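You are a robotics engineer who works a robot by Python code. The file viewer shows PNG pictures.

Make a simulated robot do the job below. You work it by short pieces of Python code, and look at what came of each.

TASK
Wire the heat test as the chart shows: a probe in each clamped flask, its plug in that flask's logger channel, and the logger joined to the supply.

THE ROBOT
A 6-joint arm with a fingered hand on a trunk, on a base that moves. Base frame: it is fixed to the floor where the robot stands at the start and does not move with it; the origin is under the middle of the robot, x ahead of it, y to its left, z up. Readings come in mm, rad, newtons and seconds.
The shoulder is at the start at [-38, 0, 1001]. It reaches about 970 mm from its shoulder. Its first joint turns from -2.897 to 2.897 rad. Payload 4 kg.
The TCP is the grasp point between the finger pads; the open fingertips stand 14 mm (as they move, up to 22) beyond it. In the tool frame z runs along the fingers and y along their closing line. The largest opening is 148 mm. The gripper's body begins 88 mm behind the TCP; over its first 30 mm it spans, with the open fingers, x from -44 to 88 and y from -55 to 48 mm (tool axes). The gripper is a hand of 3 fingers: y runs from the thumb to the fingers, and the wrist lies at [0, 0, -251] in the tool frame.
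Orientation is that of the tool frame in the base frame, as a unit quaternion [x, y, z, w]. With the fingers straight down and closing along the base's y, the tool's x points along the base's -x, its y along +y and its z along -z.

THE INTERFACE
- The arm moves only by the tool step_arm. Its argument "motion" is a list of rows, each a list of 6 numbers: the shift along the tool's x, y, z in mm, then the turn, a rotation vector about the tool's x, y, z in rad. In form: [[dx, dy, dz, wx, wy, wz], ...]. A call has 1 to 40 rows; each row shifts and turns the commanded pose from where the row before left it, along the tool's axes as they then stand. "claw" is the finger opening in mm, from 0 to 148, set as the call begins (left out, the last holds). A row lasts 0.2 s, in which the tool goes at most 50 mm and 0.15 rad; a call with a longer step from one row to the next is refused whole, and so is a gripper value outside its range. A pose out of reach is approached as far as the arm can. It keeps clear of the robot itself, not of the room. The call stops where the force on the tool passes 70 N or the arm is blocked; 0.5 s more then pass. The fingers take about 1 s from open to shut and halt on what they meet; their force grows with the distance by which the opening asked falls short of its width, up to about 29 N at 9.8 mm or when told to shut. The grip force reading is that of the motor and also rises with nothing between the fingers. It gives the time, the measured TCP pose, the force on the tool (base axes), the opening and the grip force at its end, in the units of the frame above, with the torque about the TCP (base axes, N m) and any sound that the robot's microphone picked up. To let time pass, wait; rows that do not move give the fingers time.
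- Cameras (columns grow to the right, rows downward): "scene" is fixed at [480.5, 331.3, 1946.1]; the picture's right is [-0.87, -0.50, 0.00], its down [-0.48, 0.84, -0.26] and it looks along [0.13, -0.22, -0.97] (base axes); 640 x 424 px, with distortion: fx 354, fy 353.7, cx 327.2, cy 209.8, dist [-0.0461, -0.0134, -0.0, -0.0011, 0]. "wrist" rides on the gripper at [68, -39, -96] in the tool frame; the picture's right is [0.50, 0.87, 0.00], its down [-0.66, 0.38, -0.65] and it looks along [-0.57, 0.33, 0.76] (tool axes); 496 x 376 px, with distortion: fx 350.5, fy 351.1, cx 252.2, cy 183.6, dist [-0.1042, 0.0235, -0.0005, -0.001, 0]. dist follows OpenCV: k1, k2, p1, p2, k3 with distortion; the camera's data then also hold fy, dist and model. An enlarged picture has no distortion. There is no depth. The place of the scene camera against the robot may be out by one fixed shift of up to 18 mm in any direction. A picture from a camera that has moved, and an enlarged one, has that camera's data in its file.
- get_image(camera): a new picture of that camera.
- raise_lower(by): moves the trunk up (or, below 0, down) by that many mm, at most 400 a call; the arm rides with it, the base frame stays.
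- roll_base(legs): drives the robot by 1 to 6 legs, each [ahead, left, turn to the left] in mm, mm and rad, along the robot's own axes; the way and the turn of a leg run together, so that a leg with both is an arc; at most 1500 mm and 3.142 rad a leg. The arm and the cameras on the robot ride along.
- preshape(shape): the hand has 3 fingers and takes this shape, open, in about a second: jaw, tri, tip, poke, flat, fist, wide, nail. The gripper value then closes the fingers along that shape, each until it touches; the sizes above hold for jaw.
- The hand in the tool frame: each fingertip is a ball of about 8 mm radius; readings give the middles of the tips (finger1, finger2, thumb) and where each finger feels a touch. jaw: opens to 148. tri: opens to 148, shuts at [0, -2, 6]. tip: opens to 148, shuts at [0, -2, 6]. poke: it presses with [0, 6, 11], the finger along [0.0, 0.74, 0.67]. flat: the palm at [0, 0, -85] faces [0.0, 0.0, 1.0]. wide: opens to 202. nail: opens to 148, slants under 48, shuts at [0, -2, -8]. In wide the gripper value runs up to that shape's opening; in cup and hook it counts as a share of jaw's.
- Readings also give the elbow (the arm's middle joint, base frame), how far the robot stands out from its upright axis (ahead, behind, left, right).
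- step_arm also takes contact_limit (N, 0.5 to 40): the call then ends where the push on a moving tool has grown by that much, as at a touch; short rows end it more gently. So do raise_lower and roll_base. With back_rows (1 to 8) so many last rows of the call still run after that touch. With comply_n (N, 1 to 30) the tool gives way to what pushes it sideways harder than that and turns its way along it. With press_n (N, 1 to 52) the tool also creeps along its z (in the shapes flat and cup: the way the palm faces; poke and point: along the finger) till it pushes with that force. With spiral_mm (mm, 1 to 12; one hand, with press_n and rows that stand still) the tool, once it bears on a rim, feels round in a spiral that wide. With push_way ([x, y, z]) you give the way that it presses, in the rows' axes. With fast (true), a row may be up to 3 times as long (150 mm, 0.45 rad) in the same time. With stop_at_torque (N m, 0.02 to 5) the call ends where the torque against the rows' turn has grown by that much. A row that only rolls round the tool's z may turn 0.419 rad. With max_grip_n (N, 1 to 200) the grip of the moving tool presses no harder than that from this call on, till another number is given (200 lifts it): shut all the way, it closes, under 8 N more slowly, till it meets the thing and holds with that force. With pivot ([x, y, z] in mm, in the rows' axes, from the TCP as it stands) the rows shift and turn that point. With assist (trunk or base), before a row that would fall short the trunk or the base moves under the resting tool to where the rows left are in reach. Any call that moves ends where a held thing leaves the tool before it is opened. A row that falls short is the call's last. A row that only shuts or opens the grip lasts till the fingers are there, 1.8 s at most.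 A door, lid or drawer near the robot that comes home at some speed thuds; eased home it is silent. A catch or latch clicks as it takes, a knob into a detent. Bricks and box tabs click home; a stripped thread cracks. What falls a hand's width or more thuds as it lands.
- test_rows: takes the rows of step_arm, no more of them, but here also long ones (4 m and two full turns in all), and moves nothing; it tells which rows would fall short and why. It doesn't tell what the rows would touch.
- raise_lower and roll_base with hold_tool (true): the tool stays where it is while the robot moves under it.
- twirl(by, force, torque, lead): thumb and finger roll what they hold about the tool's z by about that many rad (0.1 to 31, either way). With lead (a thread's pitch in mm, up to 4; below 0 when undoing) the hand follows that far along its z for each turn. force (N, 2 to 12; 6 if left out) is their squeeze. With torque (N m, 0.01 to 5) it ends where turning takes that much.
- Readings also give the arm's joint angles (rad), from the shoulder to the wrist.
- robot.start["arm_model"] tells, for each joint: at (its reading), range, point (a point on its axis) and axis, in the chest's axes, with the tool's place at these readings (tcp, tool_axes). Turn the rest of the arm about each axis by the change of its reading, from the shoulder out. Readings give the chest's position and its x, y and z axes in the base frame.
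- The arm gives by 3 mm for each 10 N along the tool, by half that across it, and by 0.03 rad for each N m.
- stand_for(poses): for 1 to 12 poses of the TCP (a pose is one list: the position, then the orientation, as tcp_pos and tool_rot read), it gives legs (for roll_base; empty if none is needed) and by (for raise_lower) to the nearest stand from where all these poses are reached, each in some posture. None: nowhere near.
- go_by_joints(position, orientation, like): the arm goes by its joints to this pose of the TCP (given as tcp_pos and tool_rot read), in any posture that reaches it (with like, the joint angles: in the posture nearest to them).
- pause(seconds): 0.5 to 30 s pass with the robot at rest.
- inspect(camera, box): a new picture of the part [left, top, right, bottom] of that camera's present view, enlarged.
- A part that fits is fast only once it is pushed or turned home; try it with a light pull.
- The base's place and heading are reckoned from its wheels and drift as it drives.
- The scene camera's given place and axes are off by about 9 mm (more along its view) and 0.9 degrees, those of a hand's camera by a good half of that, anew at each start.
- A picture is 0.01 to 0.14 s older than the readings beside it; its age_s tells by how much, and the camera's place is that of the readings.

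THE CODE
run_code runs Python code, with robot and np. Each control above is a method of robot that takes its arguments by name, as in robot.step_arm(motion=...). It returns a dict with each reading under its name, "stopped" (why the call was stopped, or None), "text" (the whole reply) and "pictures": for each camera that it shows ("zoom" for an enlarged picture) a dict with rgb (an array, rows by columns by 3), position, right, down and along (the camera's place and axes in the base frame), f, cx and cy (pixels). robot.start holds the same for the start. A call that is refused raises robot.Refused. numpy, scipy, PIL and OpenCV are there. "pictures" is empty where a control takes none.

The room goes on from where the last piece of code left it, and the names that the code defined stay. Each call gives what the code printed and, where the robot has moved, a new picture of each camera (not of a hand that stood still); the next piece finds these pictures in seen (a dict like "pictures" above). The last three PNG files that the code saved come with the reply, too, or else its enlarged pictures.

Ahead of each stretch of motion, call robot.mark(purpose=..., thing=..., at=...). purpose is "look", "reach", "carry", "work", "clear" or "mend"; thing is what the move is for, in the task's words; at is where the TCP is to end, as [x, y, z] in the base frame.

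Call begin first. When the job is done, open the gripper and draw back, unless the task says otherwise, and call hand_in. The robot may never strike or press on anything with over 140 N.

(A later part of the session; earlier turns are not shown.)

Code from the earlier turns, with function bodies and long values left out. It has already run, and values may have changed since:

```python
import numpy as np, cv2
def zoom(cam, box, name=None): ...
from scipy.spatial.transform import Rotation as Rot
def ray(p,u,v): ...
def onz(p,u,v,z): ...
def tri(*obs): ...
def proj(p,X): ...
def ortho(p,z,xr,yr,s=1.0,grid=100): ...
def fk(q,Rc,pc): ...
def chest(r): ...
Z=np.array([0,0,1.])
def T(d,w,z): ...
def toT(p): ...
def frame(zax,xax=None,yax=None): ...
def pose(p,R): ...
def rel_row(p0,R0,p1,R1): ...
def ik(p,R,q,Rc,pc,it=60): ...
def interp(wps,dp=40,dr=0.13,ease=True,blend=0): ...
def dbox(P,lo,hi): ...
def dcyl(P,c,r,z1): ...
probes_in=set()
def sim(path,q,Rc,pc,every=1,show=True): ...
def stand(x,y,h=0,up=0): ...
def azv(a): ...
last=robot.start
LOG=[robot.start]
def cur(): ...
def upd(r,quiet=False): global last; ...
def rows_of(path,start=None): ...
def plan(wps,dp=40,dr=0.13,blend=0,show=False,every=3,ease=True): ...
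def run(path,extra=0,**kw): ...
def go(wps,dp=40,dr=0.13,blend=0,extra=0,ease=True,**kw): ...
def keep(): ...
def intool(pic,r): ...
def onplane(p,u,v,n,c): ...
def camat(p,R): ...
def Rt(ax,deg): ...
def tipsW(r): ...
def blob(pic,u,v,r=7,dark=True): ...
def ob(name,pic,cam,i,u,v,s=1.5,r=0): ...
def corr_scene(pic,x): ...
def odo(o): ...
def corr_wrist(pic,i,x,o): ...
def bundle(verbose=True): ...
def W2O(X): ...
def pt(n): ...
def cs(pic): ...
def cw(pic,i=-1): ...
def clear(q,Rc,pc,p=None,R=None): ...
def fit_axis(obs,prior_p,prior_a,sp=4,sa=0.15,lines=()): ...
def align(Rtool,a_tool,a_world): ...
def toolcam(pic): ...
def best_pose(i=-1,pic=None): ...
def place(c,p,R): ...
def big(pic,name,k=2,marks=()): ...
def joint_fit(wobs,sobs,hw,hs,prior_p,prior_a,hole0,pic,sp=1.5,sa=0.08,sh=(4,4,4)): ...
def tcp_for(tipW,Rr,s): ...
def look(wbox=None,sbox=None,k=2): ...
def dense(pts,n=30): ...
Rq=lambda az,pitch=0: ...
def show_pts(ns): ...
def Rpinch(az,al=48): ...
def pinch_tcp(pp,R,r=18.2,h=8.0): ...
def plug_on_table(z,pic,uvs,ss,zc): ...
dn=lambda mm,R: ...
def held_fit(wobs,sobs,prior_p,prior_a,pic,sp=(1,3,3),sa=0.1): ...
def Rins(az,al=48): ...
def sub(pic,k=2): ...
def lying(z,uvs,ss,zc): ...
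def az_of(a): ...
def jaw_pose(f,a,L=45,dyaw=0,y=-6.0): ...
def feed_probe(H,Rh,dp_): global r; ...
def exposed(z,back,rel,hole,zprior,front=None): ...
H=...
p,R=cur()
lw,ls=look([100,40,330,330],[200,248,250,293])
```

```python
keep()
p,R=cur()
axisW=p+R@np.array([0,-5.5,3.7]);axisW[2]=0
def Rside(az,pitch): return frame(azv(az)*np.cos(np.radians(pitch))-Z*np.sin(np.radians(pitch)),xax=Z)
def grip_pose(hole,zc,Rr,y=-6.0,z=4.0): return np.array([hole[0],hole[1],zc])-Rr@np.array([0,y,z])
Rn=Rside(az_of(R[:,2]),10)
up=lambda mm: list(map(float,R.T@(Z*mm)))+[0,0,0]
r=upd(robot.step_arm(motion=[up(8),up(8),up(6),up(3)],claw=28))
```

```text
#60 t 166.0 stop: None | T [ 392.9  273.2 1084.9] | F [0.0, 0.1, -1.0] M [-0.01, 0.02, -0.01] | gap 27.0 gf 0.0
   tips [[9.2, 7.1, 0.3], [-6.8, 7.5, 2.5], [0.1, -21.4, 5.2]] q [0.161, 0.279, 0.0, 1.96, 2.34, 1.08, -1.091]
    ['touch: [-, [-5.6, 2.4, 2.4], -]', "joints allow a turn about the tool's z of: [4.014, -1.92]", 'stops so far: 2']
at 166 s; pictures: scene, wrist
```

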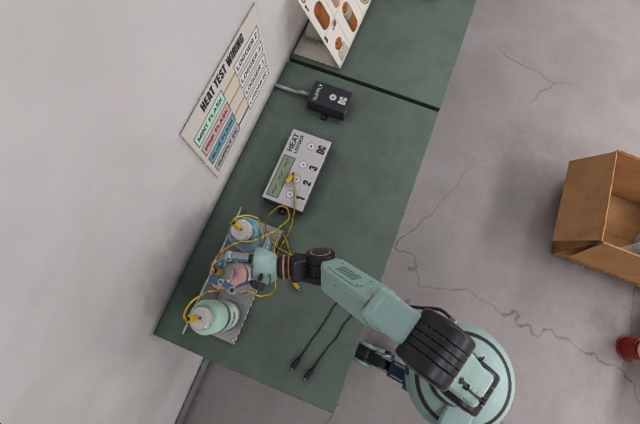

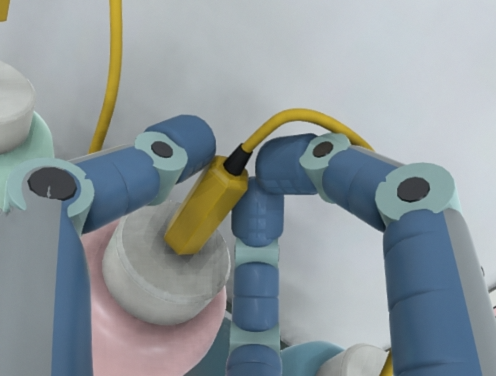

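```python
keep()
pg=grip_pose(H,1073.5,Rn)
r=go([(pg,Rn)],dp=5,dr=0.06,claw=32)
r=upd(robot.step_arm(motion=[[0]*6]*3,claw=0,max_grip_n=25))
p,R=cur()
r=upd(robot.step_arm(motion=[[0]*6]*11,press_n=18,push_way=[float(v) for v in R.T@(-Z)],comply_n=1))
lw,ls=look([100,40,330,330],[200,248,250,293])
```

```text
rows 5 worst (-1, 'knuckle', 'pink', 2) max dq [0.   0.02 0.01 0.05 0.06 0.06]
#61 t 167.5 stop: None | T [ 390.7  275.4 1074.3] | F [-0.3, -0.5, 0.5] M [-0.03, 0.04, -0.02] | gap 28.6 gf 0.1
   tips [[10.8, 8.7, 0.8], [-9.2, 9.2, 1.9], [0.1, -21.4, 5.2]] q [0.162, 0.215, 0.0, 1.925, 2.149, 0.857, -0.89]
    ["joints allow a turn about the tool's z of: [3.84, -2.094]", 'stops so far: 2']
#62 t 168.6 stop: None | T [ 390.9  275.1 1073.9] | F [0.3, 0.3, 0.0] M [0.02, 0.02, 0.02] | gap 19.4 gf 25.5
   tips [[6.7, 7.7, 2.0], [-5.6, 6.2, 2.1], [0.2, -18.9, 5.2]] q [0.162, 0.215, 0.0, 1.925, 2.147, 0.855, -0.888]
    ['mean force: [-0.1, 0.04, 0.35]', 'touch: [[2.3, 4.5, 2.8], [-3.2, 3.6, 2.1], [-1.0, -13.5, 5.6]]', "joints allow a turn about the tool's z of: [3.84, -2.094]", 'stops so far: 2']
#63 t 170.9 stop: None | T [ 390.5  274.5 1067.7] | F [-0.5, -0.6, 15.9] M [0.18, 0.02, 0.0] | gap 19.3 gf 25.2
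   tips [[7.4, 7.1, 2.4], [-3.7, 6.1, 2.4], [0.2, -18.9, 5.2]] q [0.161, 0.236, 0.0, 1.932, 2.183, 0.89, -0.915]
    ['mean force: [0.89, -0.24, 14.3]', 'touch: [-, -, [-0.2, -14.3, 4.4]]', "joints allow a turn about the tool's z of: [3.84, -2.094]", 'heard: snap', 'stops so far: 2']
at 171 s; pictures: scene, wrist, a.png, b.png
```

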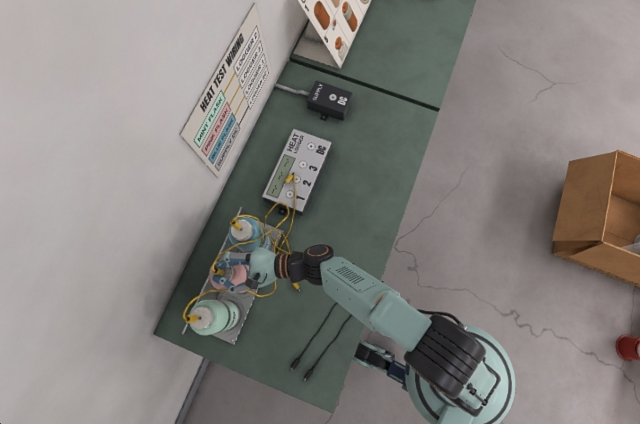

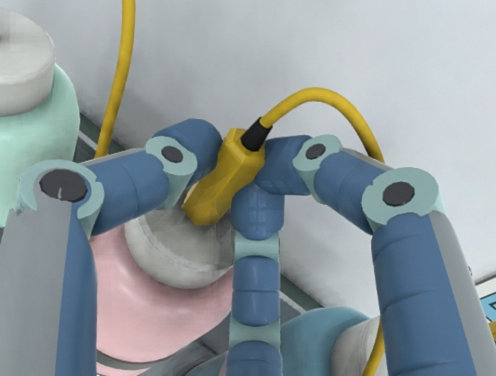

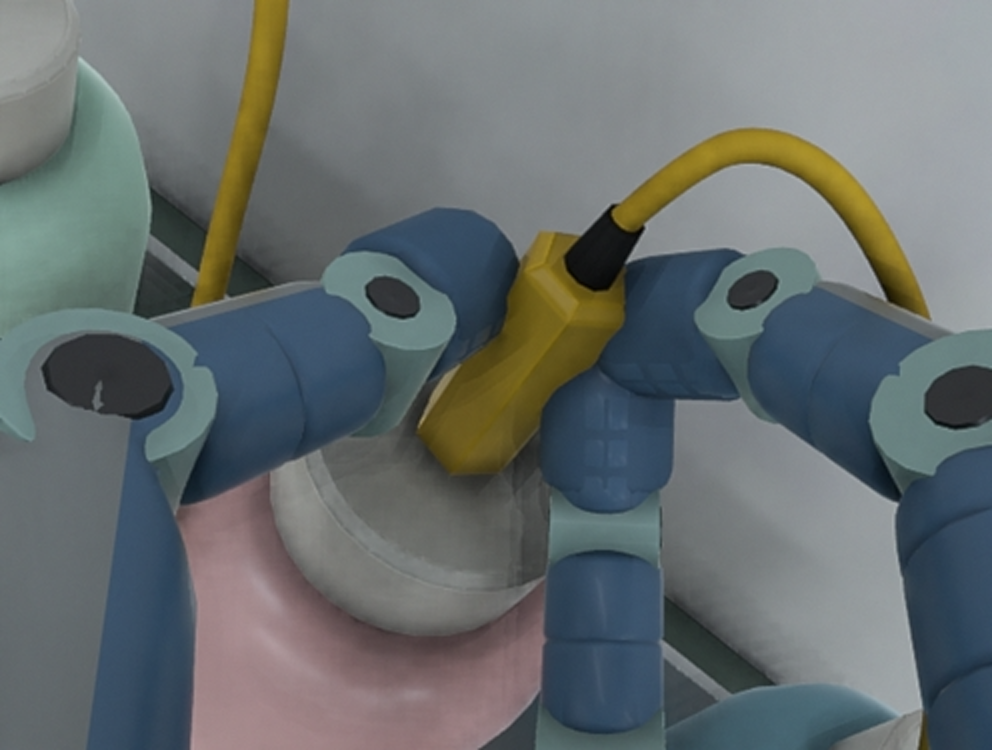

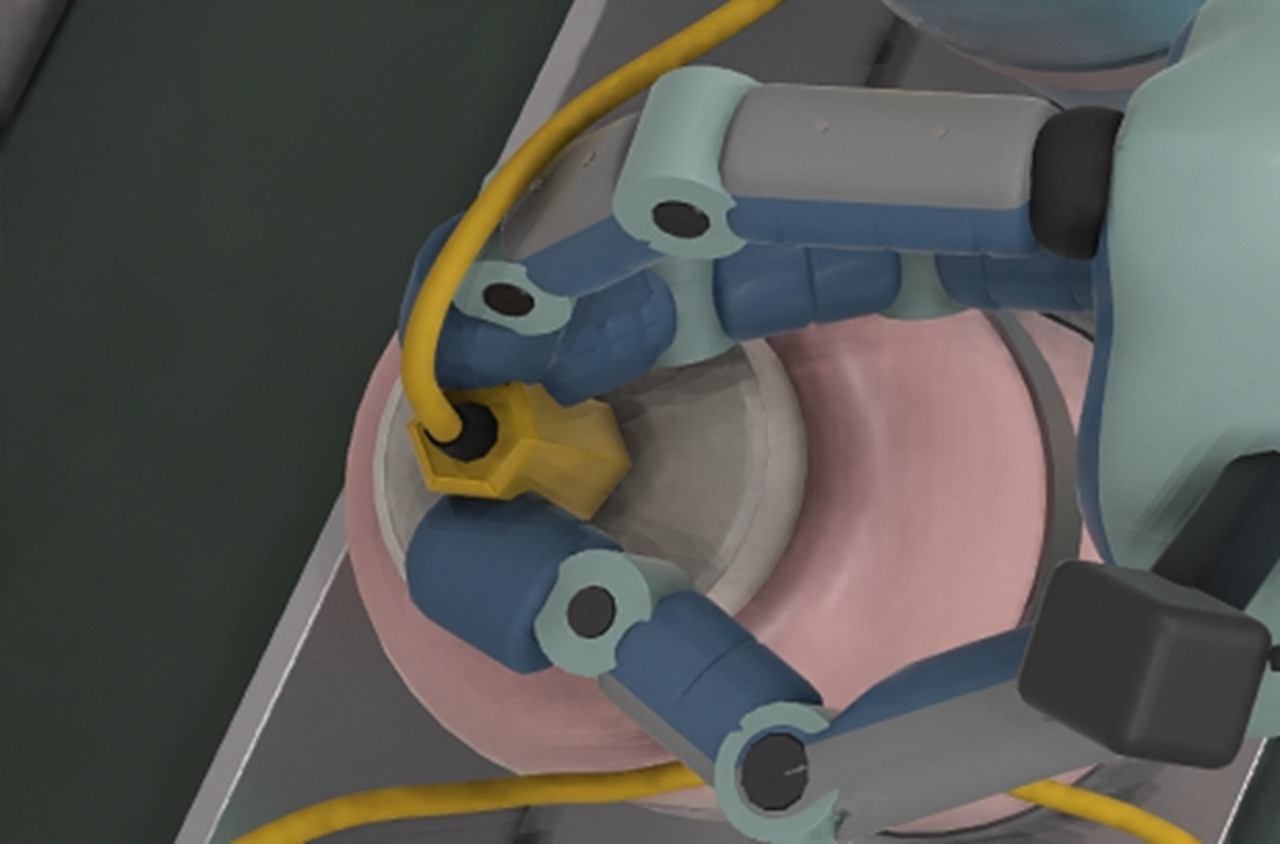

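```python
keep();probes_in.add('pink')
Hp=H.copy();Hm=T(395.5,146.8,1035.5)
p,R=cur()
Rm_=Rside(-34,13)
pg=grip_pose(Hm,1035.5+35+32.5,Rm_)
robot.mark(purpose='clear',thing='probe in the pink flask',at=[float(v) for v in p-R[:,2]*50+Z*25])
r=run([(p+Z*8,R),(p+Z*17,R),(p+Z*22-R[:,2]*10,R),(p+Z*25-R[:,2]*30,R)],claw=42)
robot.mark(purpose='mend',thing='probe in the mint flask, only half in',at=[float(v) for v in pg])
p,R=cur()
r=go([(p-R[:,2]*40,R),(pg-Rm_[:,2]*75,Rm_),(pg-Rm_[:,2]*8,Rm_)],dp=24,dr=0.1,blend=1.2)
lw,ls=look([100,40,330,330],[180,285,240,340])
c=place(toolcam(lw),*best_pose(-1,lw));print(proj(c,[Hm,Hm+Z*80,Hm+Z*90.5]),proj(cs(ls),[Hm,Hm+Z*80]))
```

```text
#64 t 172.2 stop: None | T [ 363.5  284.2 1090.3] | F [0.3, -0.9, 1.0] M [-0.03, 0.02, 0.02] | gap 46.4 gf 0.1
   tips [[33.5, 17.5, 5.5], [-26.0, 15.0, 5.6], [-0.1, -27.9, 5.8]] q [0.209, 0.147, 0.0, 1.986, 2.107, 0.895, -0.84]
    ["joints allow a turn about the tool's z of: [3.84, -2.094]", 'stops so far: 2']
rows 11 worst (25, 'knuckle', 'mint', 10) max dq [0.04 0.04 0.05 0.04 0.03 0.03]
#65 t 175.0 stop: None | T [ 388.9  159.6 1102.4] | F [-0.6, -0.2, 0.8] M [0.0, -0.01, -0.01] | gap 43.5 gf 0.0
   tips [[25.9, 14.7, 5.7], [-24.6, 15.3, 6.2], [-0.1, -27.9, 5.8]] q [-0.014, 0.171, 0.0, 1.848, 1.957, 0.771, -0.709]
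    ["joints allow a turn about the tool's z of: [3.665, -2.269]", 'stops so far: 2']
[[398.6  466.57]
 [586.02 225.3 ]
 [624.72 175.49]] [[485.46 514.37]
 [295.52 538.17]]
at 175 s; pictures: scene, wrist, a.png, b.png
```

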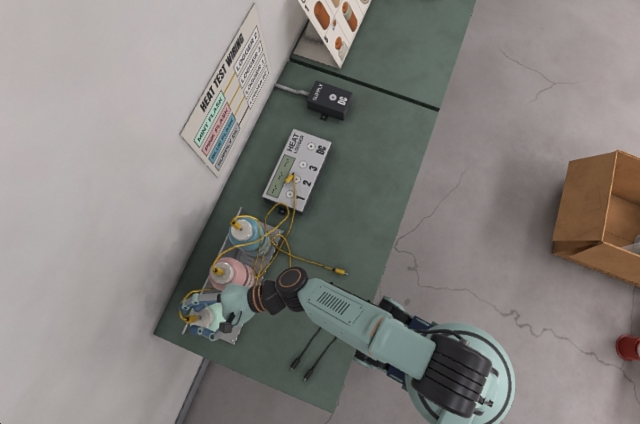

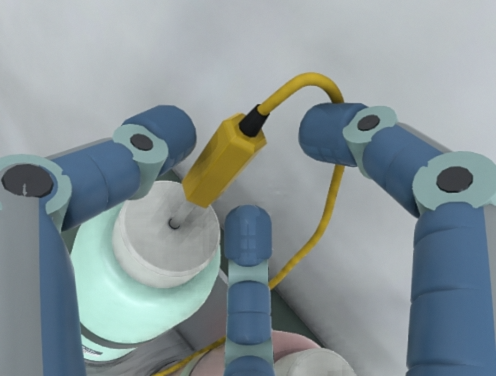

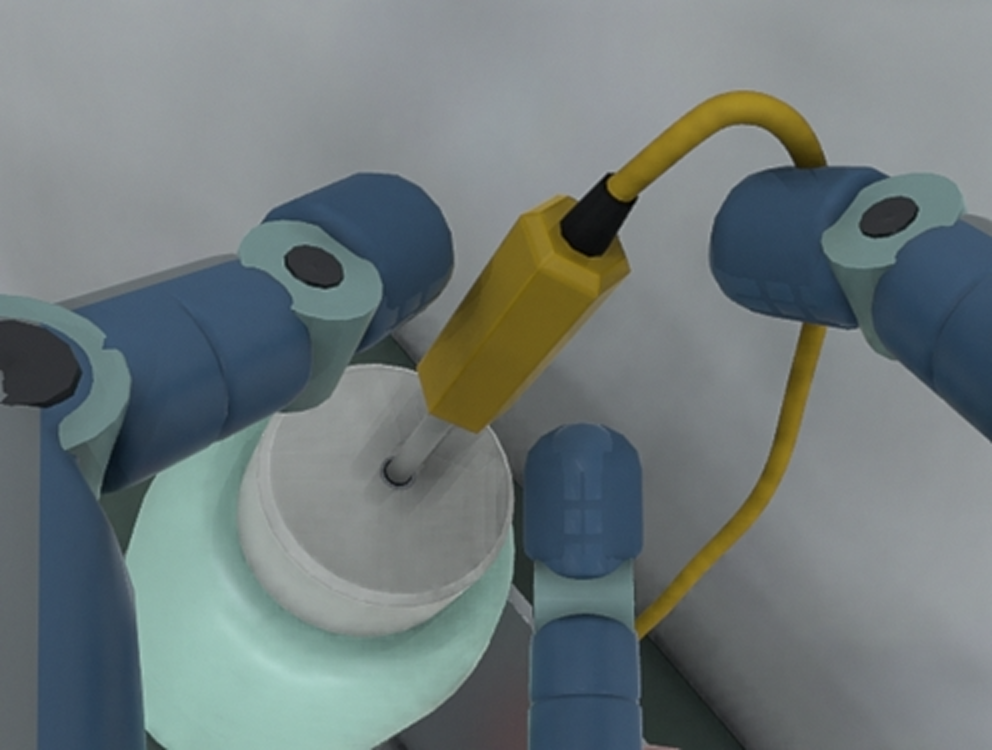

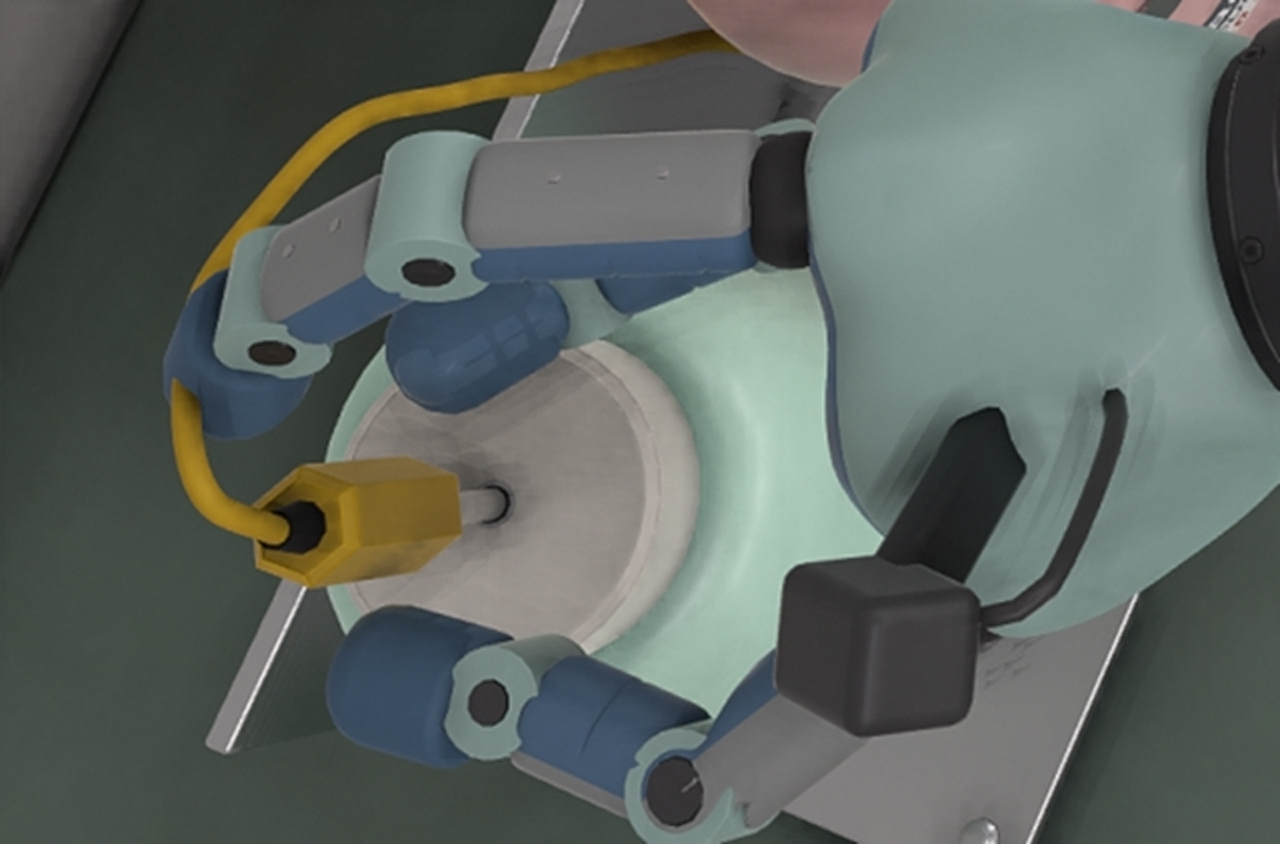

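```python
keep()
def press(n,rows,**kw):
    p,R=cur()
    return upd(robot.step_arm(motion=[[0]*6]*rows,press_n=n,push_way=[float(v) for v in R.T@(-Z)],comply_n=1,**kw))
robot.mark(purpose='work',thing='probe into the mint flask',at=[float(v) for v in pg-Z*35])
r=go([(pg-Rm_[:,2]*0.5,Rm_)],dp=5)
r=upd(robot.step_arm(motion=[[0]*6]*3,claw=0,max_grip_n=27))
r=press(20,22)
lw,ls=look([100,40,330,330],[180,285,240,340])
```

```text
rows 2 worst (19, 'knuckle', 'mint', 1) max dq [0.01 0.01 0.01 0.01 0.01 0.01]
#66 t 176.1 stop: None | T [ 394.9  154.5 1106. ] | F [0.6, -0.3, 0.2] M [0.03, -0.02, -0.01] | gap 43.5 gf 0.0
   tips [[25.6, 15.1, 4.6], [-24.6, 15.3, 6.2], [-0.1, -27.9, 5.8]] q [-0.028, 0.176, 0.0, 1.822, 1.937, 0.744, -0.688]
    ["joints allow a turn about the tool's z of: [3.665, -2.269]", 'stops so far: 2']
#67 t 177.8 stop: None | T [ 398.   152.  1105.3] | F [3.8, 3.8, 0.7] M [0.03, -0.02, -0.04] | gap 18.3 gf 26.4
   tips [[4.2, 5.3, 2.7], [-7.7, 7.3, 1.7], [0.6, -18.0, 5.7]] q [-0.031, 0.18, 0.0, 1.817, 1.939, 0.74, -0.688]
    ['mean force: [0.36, 0.35, 0.1]', 'touch: [[1.0, 2.9, 2.2], -, [-0.5, -14.7, 1.2]]', "joints allow a turn about the tool's z of: [3.665, -2.269]", 'stops so far: 2']
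#68 t 182.8 stop: None | T [ 409.4  144.4 1061. ] | F [1.0, -0.6, 14.4] M [-0.46, 0.22, 0.03] | gap 10.6 gf 27.4
   tips [[8.0, -3.1, 3.5], [2.7, 2.8, -1.0], [0.1, -8.2, 2.7]] q [-0.058, 0.264, 0.0, 1.819, 2.026, 0.733, -0.791]
    ['mean force: [3.27, 2.95, 9.4]', 'touch: [[25.5, 2.3, -20.4], [-30.3, 15.1, -20.5], -]', "joints allow a turn about the tool's z of: [3.84, -2.094]", 'stops so far: 2']
at 183 s; pictures: scene, wrist, a.png, b.png
```

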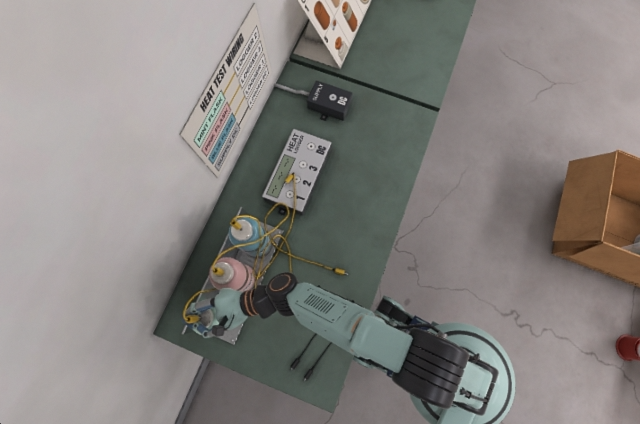

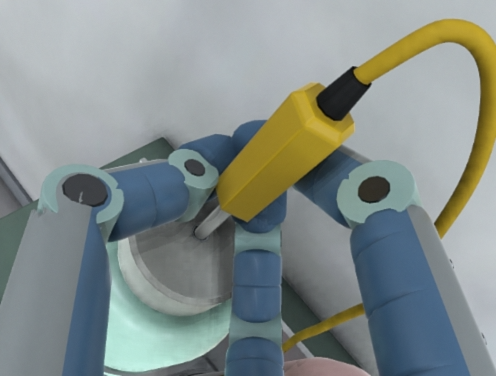

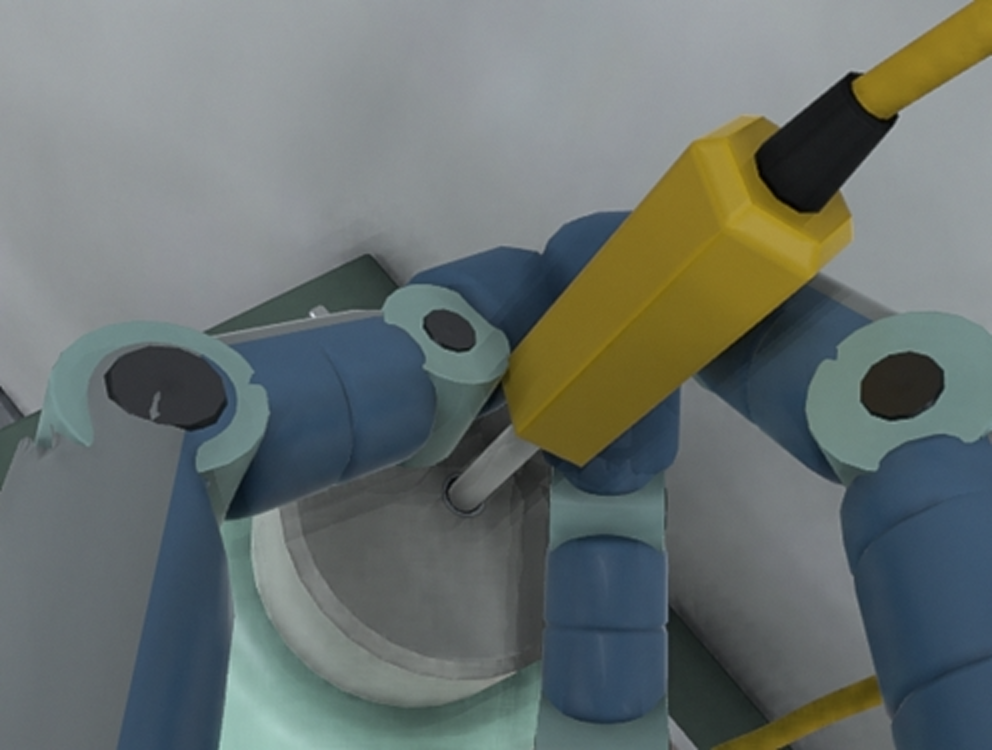

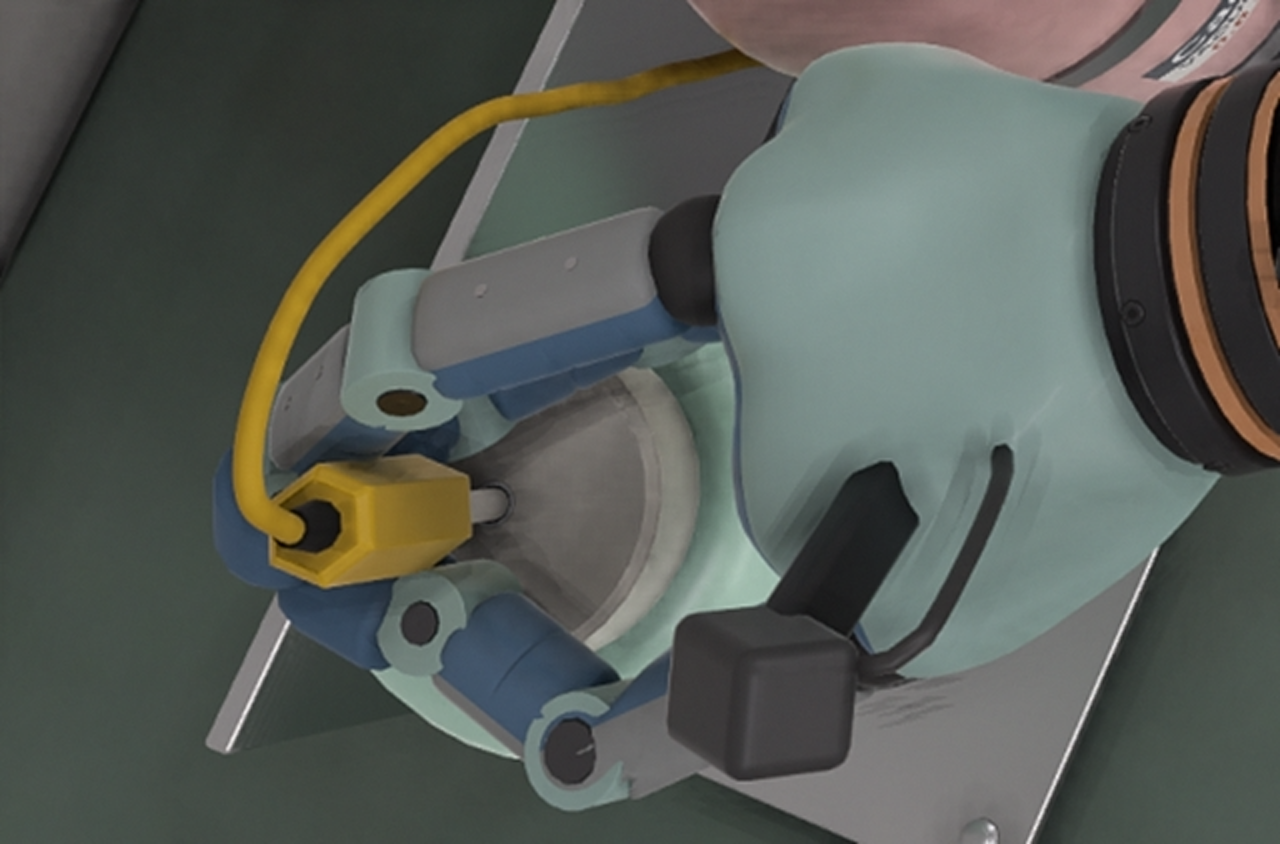

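```python
import inspect as _i
print(last['text'])
w=robot.get_image(camera='wrist'); s=robot.get_image(camera='scene')
from PIL import Image
Image.fromarray(w['pictures']['wrist']['rgb']).resize((992,752),Image.LANCZOS).save('a.png')
Image.fromarray(s['pictures']['scene']['rgb']).resize((1280,848),Image.LANCZOS).save('b.png')
```

```text
time_s: 182.8
tcp_pos: [735.9, 515.1, 1061.0]
tool_rot: [0.74, 0.281, 0.571, -0.219]
force: [1.0, -0.6, 14.4]
mean force: [3.27, 2.95, 9.4]
torque: [-0.46, 0.22, 0.03]
finger_gap: 10.6
gripper_force: 27.4
shape: jaw
fingertips: [[8.0, -3.1, 3.5], [2.7, 2.8, -1.0], [0.1, -8.2, 2.7]]
touch: [[25.5, 2.3, -20.4], [-30.3, 15.1, -20.5], -]
joint angles: [-0.058, 0.264, 0.0, 1.819, 2.026, 0.733, -0.791]
elbow: [266.7, 337.5, 1319.9]
joints allow a turn about the tool's z of: [3.84, -2.094]
trunk travel left (down, up): [-150.0, 167.0]
robot x, y, heading: [106.4, 329.5, 0.001]
stands out: [646.0, 316.0, 331.0, 260.0]
chest position: [37.7, 328.3, 1005.7]
chest axes: [[0.9808, -0.0016, -0.1951], [0.0017, 1.0, 0.0004], [0.1951, -0.0007, 0.9808]]
stops so far: 2
at 183 s; pictures: a.png, b.png
```

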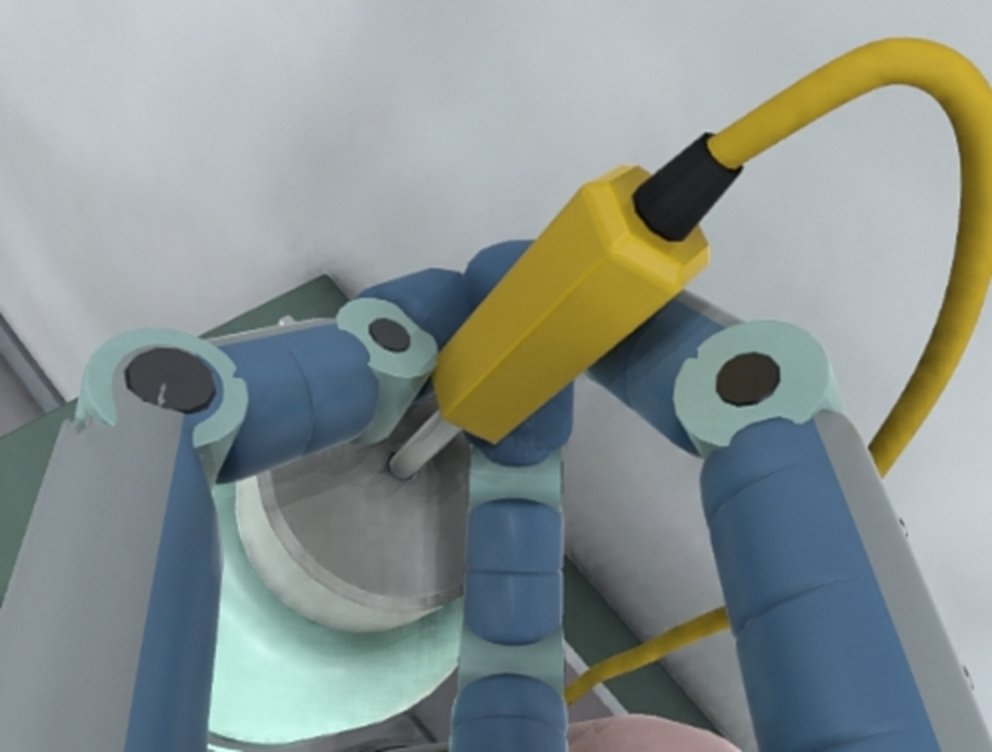

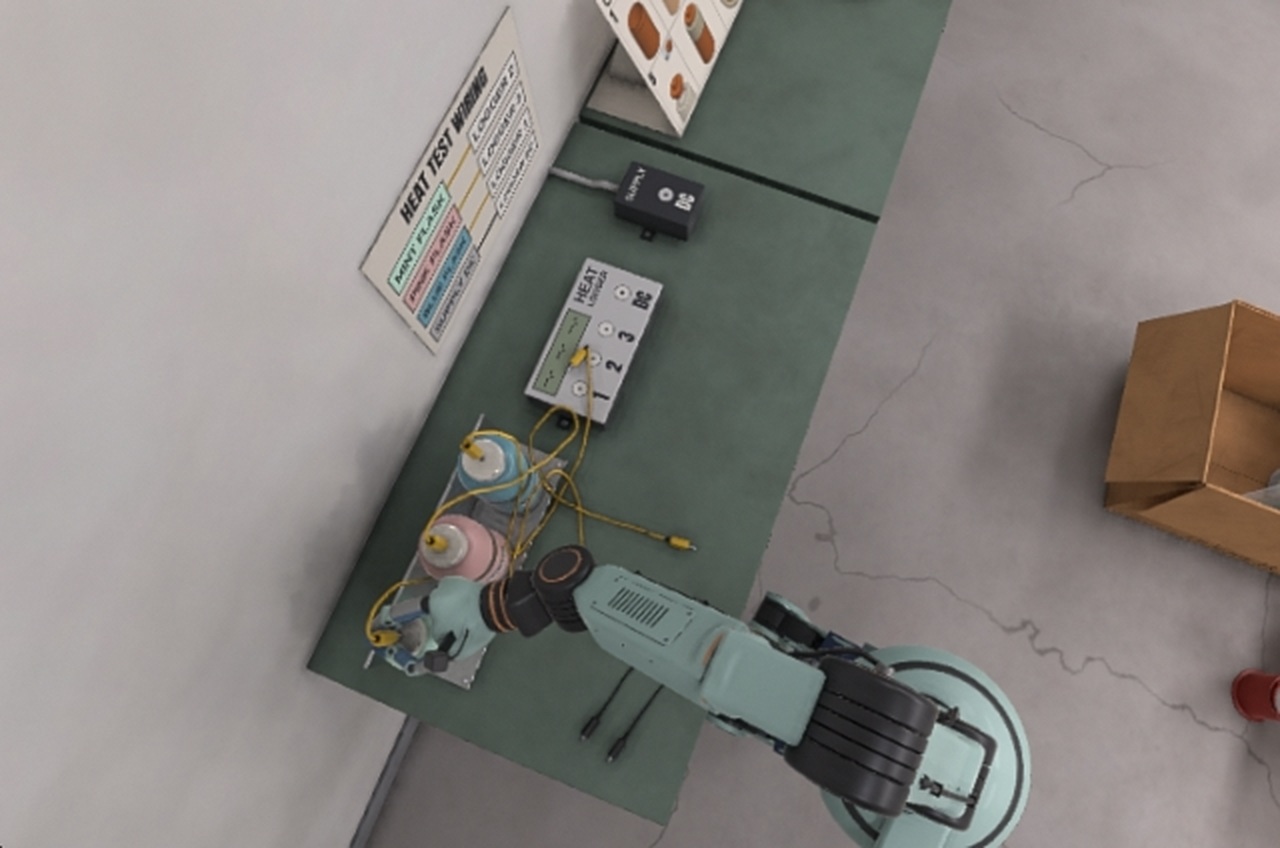

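```python
for i in range(52,len(LOG)):
    r=LOG[i];p=np.array(r['tcp_pos']);R=Rot.from_quat(r['tool_rot']).as_matrix()
    print(i,r['time_s'],toT(p).round(1),'az %.0f pitch %.1f'%(az_of(R[:,2]),np.degrees(np.arcsin(-R[2,2]))),'F',r.get('force'),'gap',r['finger_gap'],'gf',r['gripper_force'],'tips',r['fingertips'],'touch',r.get('touch'),r.get('heard'),r.get('stopped'))
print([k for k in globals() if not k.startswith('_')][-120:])
print(Hm,toT(Hm),toT(Hp))
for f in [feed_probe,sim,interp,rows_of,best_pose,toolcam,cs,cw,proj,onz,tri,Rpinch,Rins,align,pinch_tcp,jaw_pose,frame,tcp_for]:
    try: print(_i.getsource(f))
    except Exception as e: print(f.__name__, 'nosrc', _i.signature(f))
```

```text
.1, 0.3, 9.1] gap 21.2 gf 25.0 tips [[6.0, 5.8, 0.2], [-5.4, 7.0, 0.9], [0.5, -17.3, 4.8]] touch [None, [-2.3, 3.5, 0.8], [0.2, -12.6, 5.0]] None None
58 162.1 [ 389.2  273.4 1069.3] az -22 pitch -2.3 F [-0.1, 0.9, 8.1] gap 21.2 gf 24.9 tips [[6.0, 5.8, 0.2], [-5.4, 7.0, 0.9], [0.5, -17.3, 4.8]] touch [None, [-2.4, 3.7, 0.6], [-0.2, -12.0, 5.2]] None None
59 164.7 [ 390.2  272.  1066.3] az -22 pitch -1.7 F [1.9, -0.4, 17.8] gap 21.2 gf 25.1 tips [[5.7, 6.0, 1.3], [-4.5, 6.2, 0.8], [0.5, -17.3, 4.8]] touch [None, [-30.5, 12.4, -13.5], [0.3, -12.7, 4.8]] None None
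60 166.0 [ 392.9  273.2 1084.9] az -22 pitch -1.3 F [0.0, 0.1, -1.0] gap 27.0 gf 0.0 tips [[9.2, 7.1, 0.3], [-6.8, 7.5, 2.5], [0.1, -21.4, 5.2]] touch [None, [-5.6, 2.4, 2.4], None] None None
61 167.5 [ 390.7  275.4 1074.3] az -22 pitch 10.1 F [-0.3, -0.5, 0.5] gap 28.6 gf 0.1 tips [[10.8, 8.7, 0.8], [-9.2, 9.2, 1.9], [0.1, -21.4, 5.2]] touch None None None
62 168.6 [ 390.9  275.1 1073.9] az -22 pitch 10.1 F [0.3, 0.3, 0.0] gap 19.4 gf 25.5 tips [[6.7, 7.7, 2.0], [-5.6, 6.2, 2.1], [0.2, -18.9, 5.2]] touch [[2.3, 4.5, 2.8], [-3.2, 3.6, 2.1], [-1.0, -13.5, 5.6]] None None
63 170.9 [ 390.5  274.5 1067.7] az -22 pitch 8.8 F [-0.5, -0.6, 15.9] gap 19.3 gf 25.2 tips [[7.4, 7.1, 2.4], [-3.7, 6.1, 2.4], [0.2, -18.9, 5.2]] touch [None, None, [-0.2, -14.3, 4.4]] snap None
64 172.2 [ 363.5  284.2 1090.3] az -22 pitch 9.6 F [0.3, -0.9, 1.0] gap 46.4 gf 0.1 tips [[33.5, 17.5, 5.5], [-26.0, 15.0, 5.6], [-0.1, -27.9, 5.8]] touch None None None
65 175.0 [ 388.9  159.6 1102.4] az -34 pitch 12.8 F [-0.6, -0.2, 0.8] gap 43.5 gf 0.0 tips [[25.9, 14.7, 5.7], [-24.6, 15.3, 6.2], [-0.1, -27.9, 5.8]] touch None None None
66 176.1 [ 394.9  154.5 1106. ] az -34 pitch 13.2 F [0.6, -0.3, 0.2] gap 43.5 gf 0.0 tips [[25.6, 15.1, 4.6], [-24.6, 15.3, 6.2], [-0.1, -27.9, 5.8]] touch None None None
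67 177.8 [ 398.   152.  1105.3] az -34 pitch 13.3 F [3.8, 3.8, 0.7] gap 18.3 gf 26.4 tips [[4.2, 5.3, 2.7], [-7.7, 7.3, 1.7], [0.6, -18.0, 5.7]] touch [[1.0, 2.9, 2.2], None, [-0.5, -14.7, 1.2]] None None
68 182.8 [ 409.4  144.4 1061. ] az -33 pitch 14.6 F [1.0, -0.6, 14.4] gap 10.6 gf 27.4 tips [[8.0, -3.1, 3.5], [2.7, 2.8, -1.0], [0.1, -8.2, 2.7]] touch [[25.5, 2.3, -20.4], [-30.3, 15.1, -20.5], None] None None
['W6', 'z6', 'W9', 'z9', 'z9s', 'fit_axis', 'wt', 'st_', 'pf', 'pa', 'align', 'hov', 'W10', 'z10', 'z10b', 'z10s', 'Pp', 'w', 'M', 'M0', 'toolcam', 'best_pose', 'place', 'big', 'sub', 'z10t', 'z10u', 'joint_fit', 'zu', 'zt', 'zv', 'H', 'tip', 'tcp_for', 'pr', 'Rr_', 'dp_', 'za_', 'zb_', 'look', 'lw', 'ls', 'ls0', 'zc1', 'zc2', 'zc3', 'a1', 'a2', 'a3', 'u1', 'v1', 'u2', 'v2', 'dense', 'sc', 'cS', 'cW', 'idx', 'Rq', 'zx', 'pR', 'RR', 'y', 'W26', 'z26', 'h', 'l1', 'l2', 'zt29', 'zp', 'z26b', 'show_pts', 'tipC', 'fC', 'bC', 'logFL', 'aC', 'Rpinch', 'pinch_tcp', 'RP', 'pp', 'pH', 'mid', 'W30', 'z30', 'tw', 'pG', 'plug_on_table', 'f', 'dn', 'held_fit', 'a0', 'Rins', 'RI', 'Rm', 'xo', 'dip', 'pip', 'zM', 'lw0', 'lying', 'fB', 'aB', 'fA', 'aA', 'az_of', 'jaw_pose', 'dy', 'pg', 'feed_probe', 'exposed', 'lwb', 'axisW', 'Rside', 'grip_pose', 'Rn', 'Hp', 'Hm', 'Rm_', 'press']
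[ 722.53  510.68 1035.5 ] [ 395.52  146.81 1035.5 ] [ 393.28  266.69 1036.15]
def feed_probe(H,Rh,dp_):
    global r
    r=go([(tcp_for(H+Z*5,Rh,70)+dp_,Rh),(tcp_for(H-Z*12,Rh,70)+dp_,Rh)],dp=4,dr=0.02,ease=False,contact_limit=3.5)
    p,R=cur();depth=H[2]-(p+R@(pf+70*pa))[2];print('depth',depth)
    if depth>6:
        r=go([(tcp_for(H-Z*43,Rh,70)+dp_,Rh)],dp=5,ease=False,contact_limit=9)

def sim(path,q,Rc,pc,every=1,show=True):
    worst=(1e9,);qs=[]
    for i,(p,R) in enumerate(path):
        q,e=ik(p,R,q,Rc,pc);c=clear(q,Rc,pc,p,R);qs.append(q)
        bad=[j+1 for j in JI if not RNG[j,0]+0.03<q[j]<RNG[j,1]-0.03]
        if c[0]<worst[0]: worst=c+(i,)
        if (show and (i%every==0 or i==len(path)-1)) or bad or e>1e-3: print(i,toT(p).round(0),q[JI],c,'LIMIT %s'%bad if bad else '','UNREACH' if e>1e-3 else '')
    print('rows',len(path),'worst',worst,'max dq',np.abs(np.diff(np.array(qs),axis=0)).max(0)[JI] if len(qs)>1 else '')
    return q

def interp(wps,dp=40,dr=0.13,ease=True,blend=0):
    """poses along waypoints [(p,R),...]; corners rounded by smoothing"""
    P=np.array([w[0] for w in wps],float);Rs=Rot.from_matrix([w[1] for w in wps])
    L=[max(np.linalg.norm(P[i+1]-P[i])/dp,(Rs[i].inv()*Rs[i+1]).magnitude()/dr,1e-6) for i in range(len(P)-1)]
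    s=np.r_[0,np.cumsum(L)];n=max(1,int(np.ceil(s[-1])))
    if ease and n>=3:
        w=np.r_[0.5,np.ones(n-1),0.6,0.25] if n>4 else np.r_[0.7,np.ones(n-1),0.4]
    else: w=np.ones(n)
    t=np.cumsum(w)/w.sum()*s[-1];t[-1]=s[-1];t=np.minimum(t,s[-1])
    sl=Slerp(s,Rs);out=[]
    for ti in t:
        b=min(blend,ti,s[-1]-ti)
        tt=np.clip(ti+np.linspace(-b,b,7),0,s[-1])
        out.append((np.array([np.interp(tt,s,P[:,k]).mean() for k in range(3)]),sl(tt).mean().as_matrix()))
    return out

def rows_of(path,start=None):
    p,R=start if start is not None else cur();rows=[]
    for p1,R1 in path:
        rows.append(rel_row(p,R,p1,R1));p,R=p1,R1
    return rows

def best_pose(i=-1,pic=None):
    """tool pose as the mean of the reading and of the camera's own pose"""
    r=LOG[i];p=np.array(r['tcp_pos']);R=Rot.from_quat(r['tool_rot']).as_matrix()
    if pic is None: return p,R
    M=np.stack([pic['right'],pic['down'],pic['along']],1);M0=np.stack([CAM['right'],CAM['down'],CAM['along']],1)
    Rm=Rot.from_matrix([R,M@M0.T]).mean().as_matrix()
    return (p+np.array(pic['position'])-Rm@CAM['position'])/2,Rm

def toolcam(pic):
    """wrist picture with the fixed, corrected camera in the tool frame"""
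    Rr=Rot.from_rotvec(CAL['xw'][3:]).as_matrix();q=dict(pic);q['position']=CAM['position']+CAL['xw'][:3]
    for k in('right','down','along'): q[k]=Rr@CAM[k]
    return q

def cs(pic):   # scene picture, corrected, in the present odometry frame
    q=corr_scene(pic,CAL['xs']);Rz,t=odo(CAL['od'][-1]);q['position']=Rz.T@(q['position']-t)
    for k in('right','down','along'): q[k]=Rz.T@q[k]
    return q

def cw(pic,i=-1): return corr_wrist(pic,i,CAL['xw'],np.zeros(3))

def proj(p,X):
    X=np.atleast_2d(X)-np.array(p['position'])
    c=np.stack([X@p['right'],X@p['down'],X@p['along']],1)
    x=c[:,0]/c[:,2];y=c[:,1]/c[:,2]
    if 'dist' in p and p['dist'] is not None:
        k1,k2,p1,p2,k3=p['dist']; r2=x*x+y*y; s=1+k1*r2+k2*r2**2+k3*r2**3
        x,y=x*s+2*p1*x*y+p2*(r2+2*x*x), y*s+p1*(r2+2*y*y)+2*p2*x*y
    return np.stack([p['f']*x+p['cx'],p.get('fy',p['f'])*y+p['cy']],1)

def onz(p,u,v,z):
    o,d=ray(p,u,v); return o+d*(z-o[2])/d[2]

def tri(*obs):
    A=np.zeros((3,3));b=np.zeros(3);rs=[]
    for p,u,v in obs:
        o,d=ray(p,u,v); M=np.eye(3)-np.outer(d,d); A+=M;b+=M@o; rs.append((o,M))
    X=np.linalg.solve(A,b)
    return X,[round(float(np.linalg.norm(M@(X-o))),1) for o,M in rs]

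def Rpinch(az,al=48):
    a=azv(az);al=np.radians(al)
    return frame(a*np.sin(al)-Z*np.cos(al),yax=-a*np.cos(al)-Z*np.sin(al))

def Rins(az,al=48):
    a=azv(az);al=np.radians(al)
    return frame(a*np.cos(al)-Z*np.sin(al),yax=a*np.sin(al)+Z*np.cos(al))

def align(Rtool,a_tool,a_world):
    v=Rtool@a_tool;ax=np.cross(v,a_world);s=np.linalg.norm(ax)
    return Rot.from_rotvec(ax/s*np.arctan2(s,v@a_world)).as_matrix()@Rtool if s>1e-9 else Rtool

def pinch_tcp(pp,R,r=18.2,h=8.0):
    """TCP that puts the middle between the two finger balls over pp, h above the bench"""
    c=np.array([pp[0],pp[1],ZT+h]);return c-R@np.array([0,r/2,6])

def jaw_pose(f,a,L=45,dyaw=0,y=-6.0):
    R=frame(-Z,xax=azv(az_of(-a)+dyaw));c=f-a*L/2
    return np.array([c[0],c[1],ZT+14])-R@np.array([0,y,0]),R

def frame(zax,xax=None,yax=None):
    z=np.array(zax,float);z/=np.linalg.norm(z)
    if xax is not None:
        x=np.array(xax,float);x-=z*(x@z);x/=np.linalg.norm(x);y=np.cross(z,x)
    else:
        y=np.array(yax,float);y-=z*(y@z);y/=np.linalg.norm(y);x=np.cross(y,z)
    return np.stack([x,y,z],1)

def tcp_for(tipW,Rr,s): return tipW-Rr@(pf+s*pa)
at 183 s; pictures: none, as the robot has not moved
```

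```python
for i in range(52,60):
    r=LOG[i];p=np.array(r['tcp_pos']);R=Rot.from_quat(r['tool_rot']).as_matrix()
    print(i,r['time_s'],toT(p).round(1),'az %.0f pitch %.1f'%(az_of(R[:,2]),np.degrees(np.arcsin(-R[2,2]))),'F',r.get('force'),'gap',r['finger_gap'],'gf',r['gripper_force'],r.get('stopped'))
lw,ls=look([150,60,390,300],[165,285,245,345])
print(lw['rgb'].shape if 'rgb' in lw else None)
```

```text
52 150.5 [ 382.3  276.4 1091.6] az -22 pitch -1.9 F [0.1, -0.3, 3.7] gap 12.9 gf 4.6 None
53 151.9 [ 386.2  274.8 1103.8] az -22 pitch -1.8 F [0.7, 0.2, -0.2] gap 37.5 gf 0.1 None
54 154.0 [ 389.4  274.3 1103.8] az -22 pitch -1.8 F [4.4, 2.7, 1.0] gap 21.6 gf 25.2 None
55 155.5 [ 389.3  273.8 1103.2] az -22 pitch -2.0 F [3.6, 1.7, 1.9] gap 21.3 gf 25.3 stopped in row 5: the force on the tool changed by as much as was asked; the commanded pose now lies on the row's line, as far along as the tool got
56 156.9 [ 389.5  274.6 1098.8] az -22 pitch -1.8 F [1.8, 0.7, 5.9] gap 21.2 gf 24.8 None
57 159.3 [ 389.8  272.7 1086.9] az -22 pitch -2.0 F [1.1, 0.3, 9.1] gap 21.2 gf 25.0 None
58 162.1 [ 389.2  273.4 1069.3] az -22 pitch -2.3 F [-0.1, 0.9, 8.1] gap 21.2 gf 24.9 None
59 164.7 [ 390.2  272.  1066.3] az -22 pitch -1.7 F [1.9, -0.4, 17.8] gap 21.2 gf 25.1 None
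(750, 992, 3)
at 183 s; pictures: a.png, b.png
```

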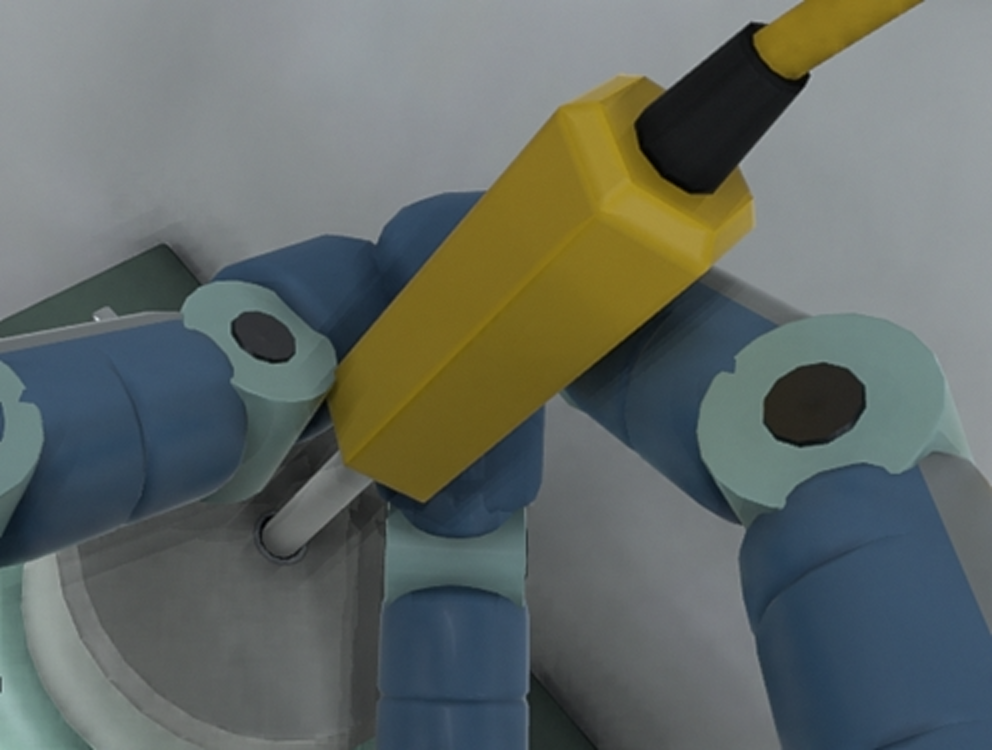

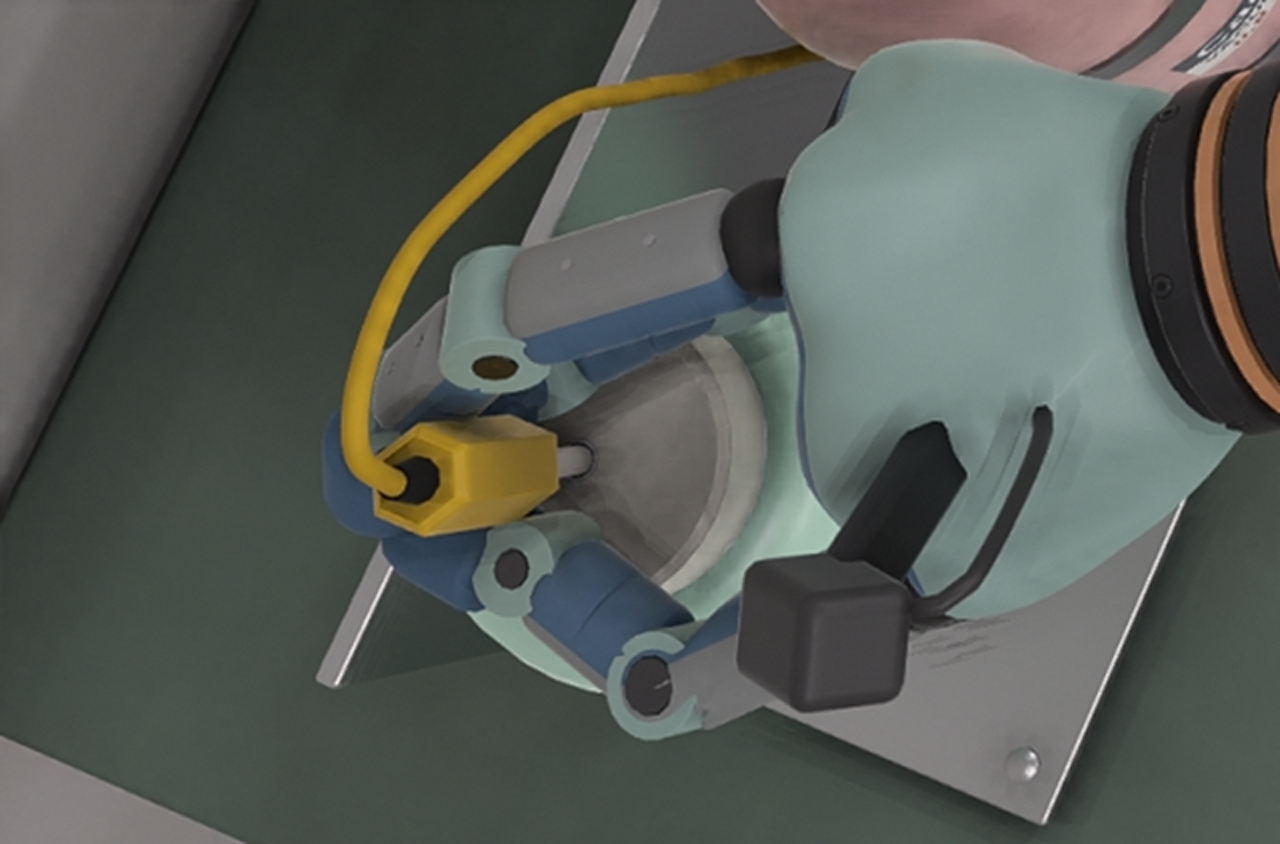

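```python
p,R=best_pose(-1,lw)
cW=cw(lw);cS=cs(ls)
print('hole wrist',toT(onz(cW,281,537,1035.5)).round(1),'scene',toT(onz(cS,575,459,1035.5)).round(1))
X,e=tri((cW,281,537),(cS,575,459));print('tri hole',toT(X).round(1),e)
X2,e=tri((cW,780,48),(cS,398,485));print('tri relief end',toT(X2).round(1),e)
X3,e=tri((cW,676,150),(cS,415,478));print('tri handle back',toT(X3).round(1),e)
h=onz(cW,281,537,1035.5)
for zz in (1105,1110,1115,1120,1125,1130): print(zz,proj(cW,np.array([h[0],h[1],zz])).round(0))
print('tool',R.T@(h-p))
```

```text
hole wrist [ 394.3  148.4 1035.5] scene [ 395.5  148.6 1035.5]
tri hole [ 396.7  148.1 1031.6] [0.1, 0.1]
tri relief end [ 393.1  148.9 1123.4] [0.1, 0.1]
tri handle back [ 394.9  148.8 1112. ] [0.2, 0.2]
1105 [[612. 208.]]
1110 [[653. 168.]]
1115 [[697. 124.]]
1120 [[746.  76.]]
1125 [[801.  22.]]
1130 [[861. -38.]]
tool [-27.55  -4.94  -7.13]
at 183 s; pictures: none, as the robot has not moved
```

```python
Am=T(394.6,148.6,0)
Rm_=Rside(-34,10)
pg=grip_pose(Am,1100,Rm_,y=-7,z=5.8)
p,R=cur()
robot.mark(purpose='mend',thing='probe in the mint flask',at=[float(v) for v in pg])
path=[(p+Z*15-R[:,2]*2,R)]+interp([(p+Z*15-R[:,2]*2,R),(pg,Rm_)],dp=12,dr=0.05)
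r=run(path,claw=42)
lw,ls=look([150,60,390,300],[165,285,245,345])
cW=cw(lw)
for zz in (1035.5,1068,1113,1123.5): print(zz,proj(cW,np.array([Am[0],Am[1],zz])).round(0))
p,R=best_pose(-1,lw);print(R.T@(np.array([Am[0],Am[1],p[2]])-p))
```

```text
#69 t 184.2 stop: None | T [ 393.6  156.  1094.3] | F [-0.9, -0.2, -0.7] M [0.02, 0.01, -0.01] | gap 43.1 gf 0.0
   tips [[24.7, 14.2, 6.3], [-24.4, 15.1, 6.4], [-0.6, -29.7, 5.7]] q [-0.012, 0.209, 0.0, 1.861, 2.042, 0.833, -0.794]
    ["joints allow a turn about the tool's z of: [3.665, -2.094]", 'stops so far: 2']
1035.5 [[206. 529.]]
1068 [[285. 422.]]
1113 [[447. 204.]]
1123.5 [[498. 135.]]
[ 0.91 -6.7   5.61]
at 184 s; pictures: scene, wrist, a.png, b.png
```

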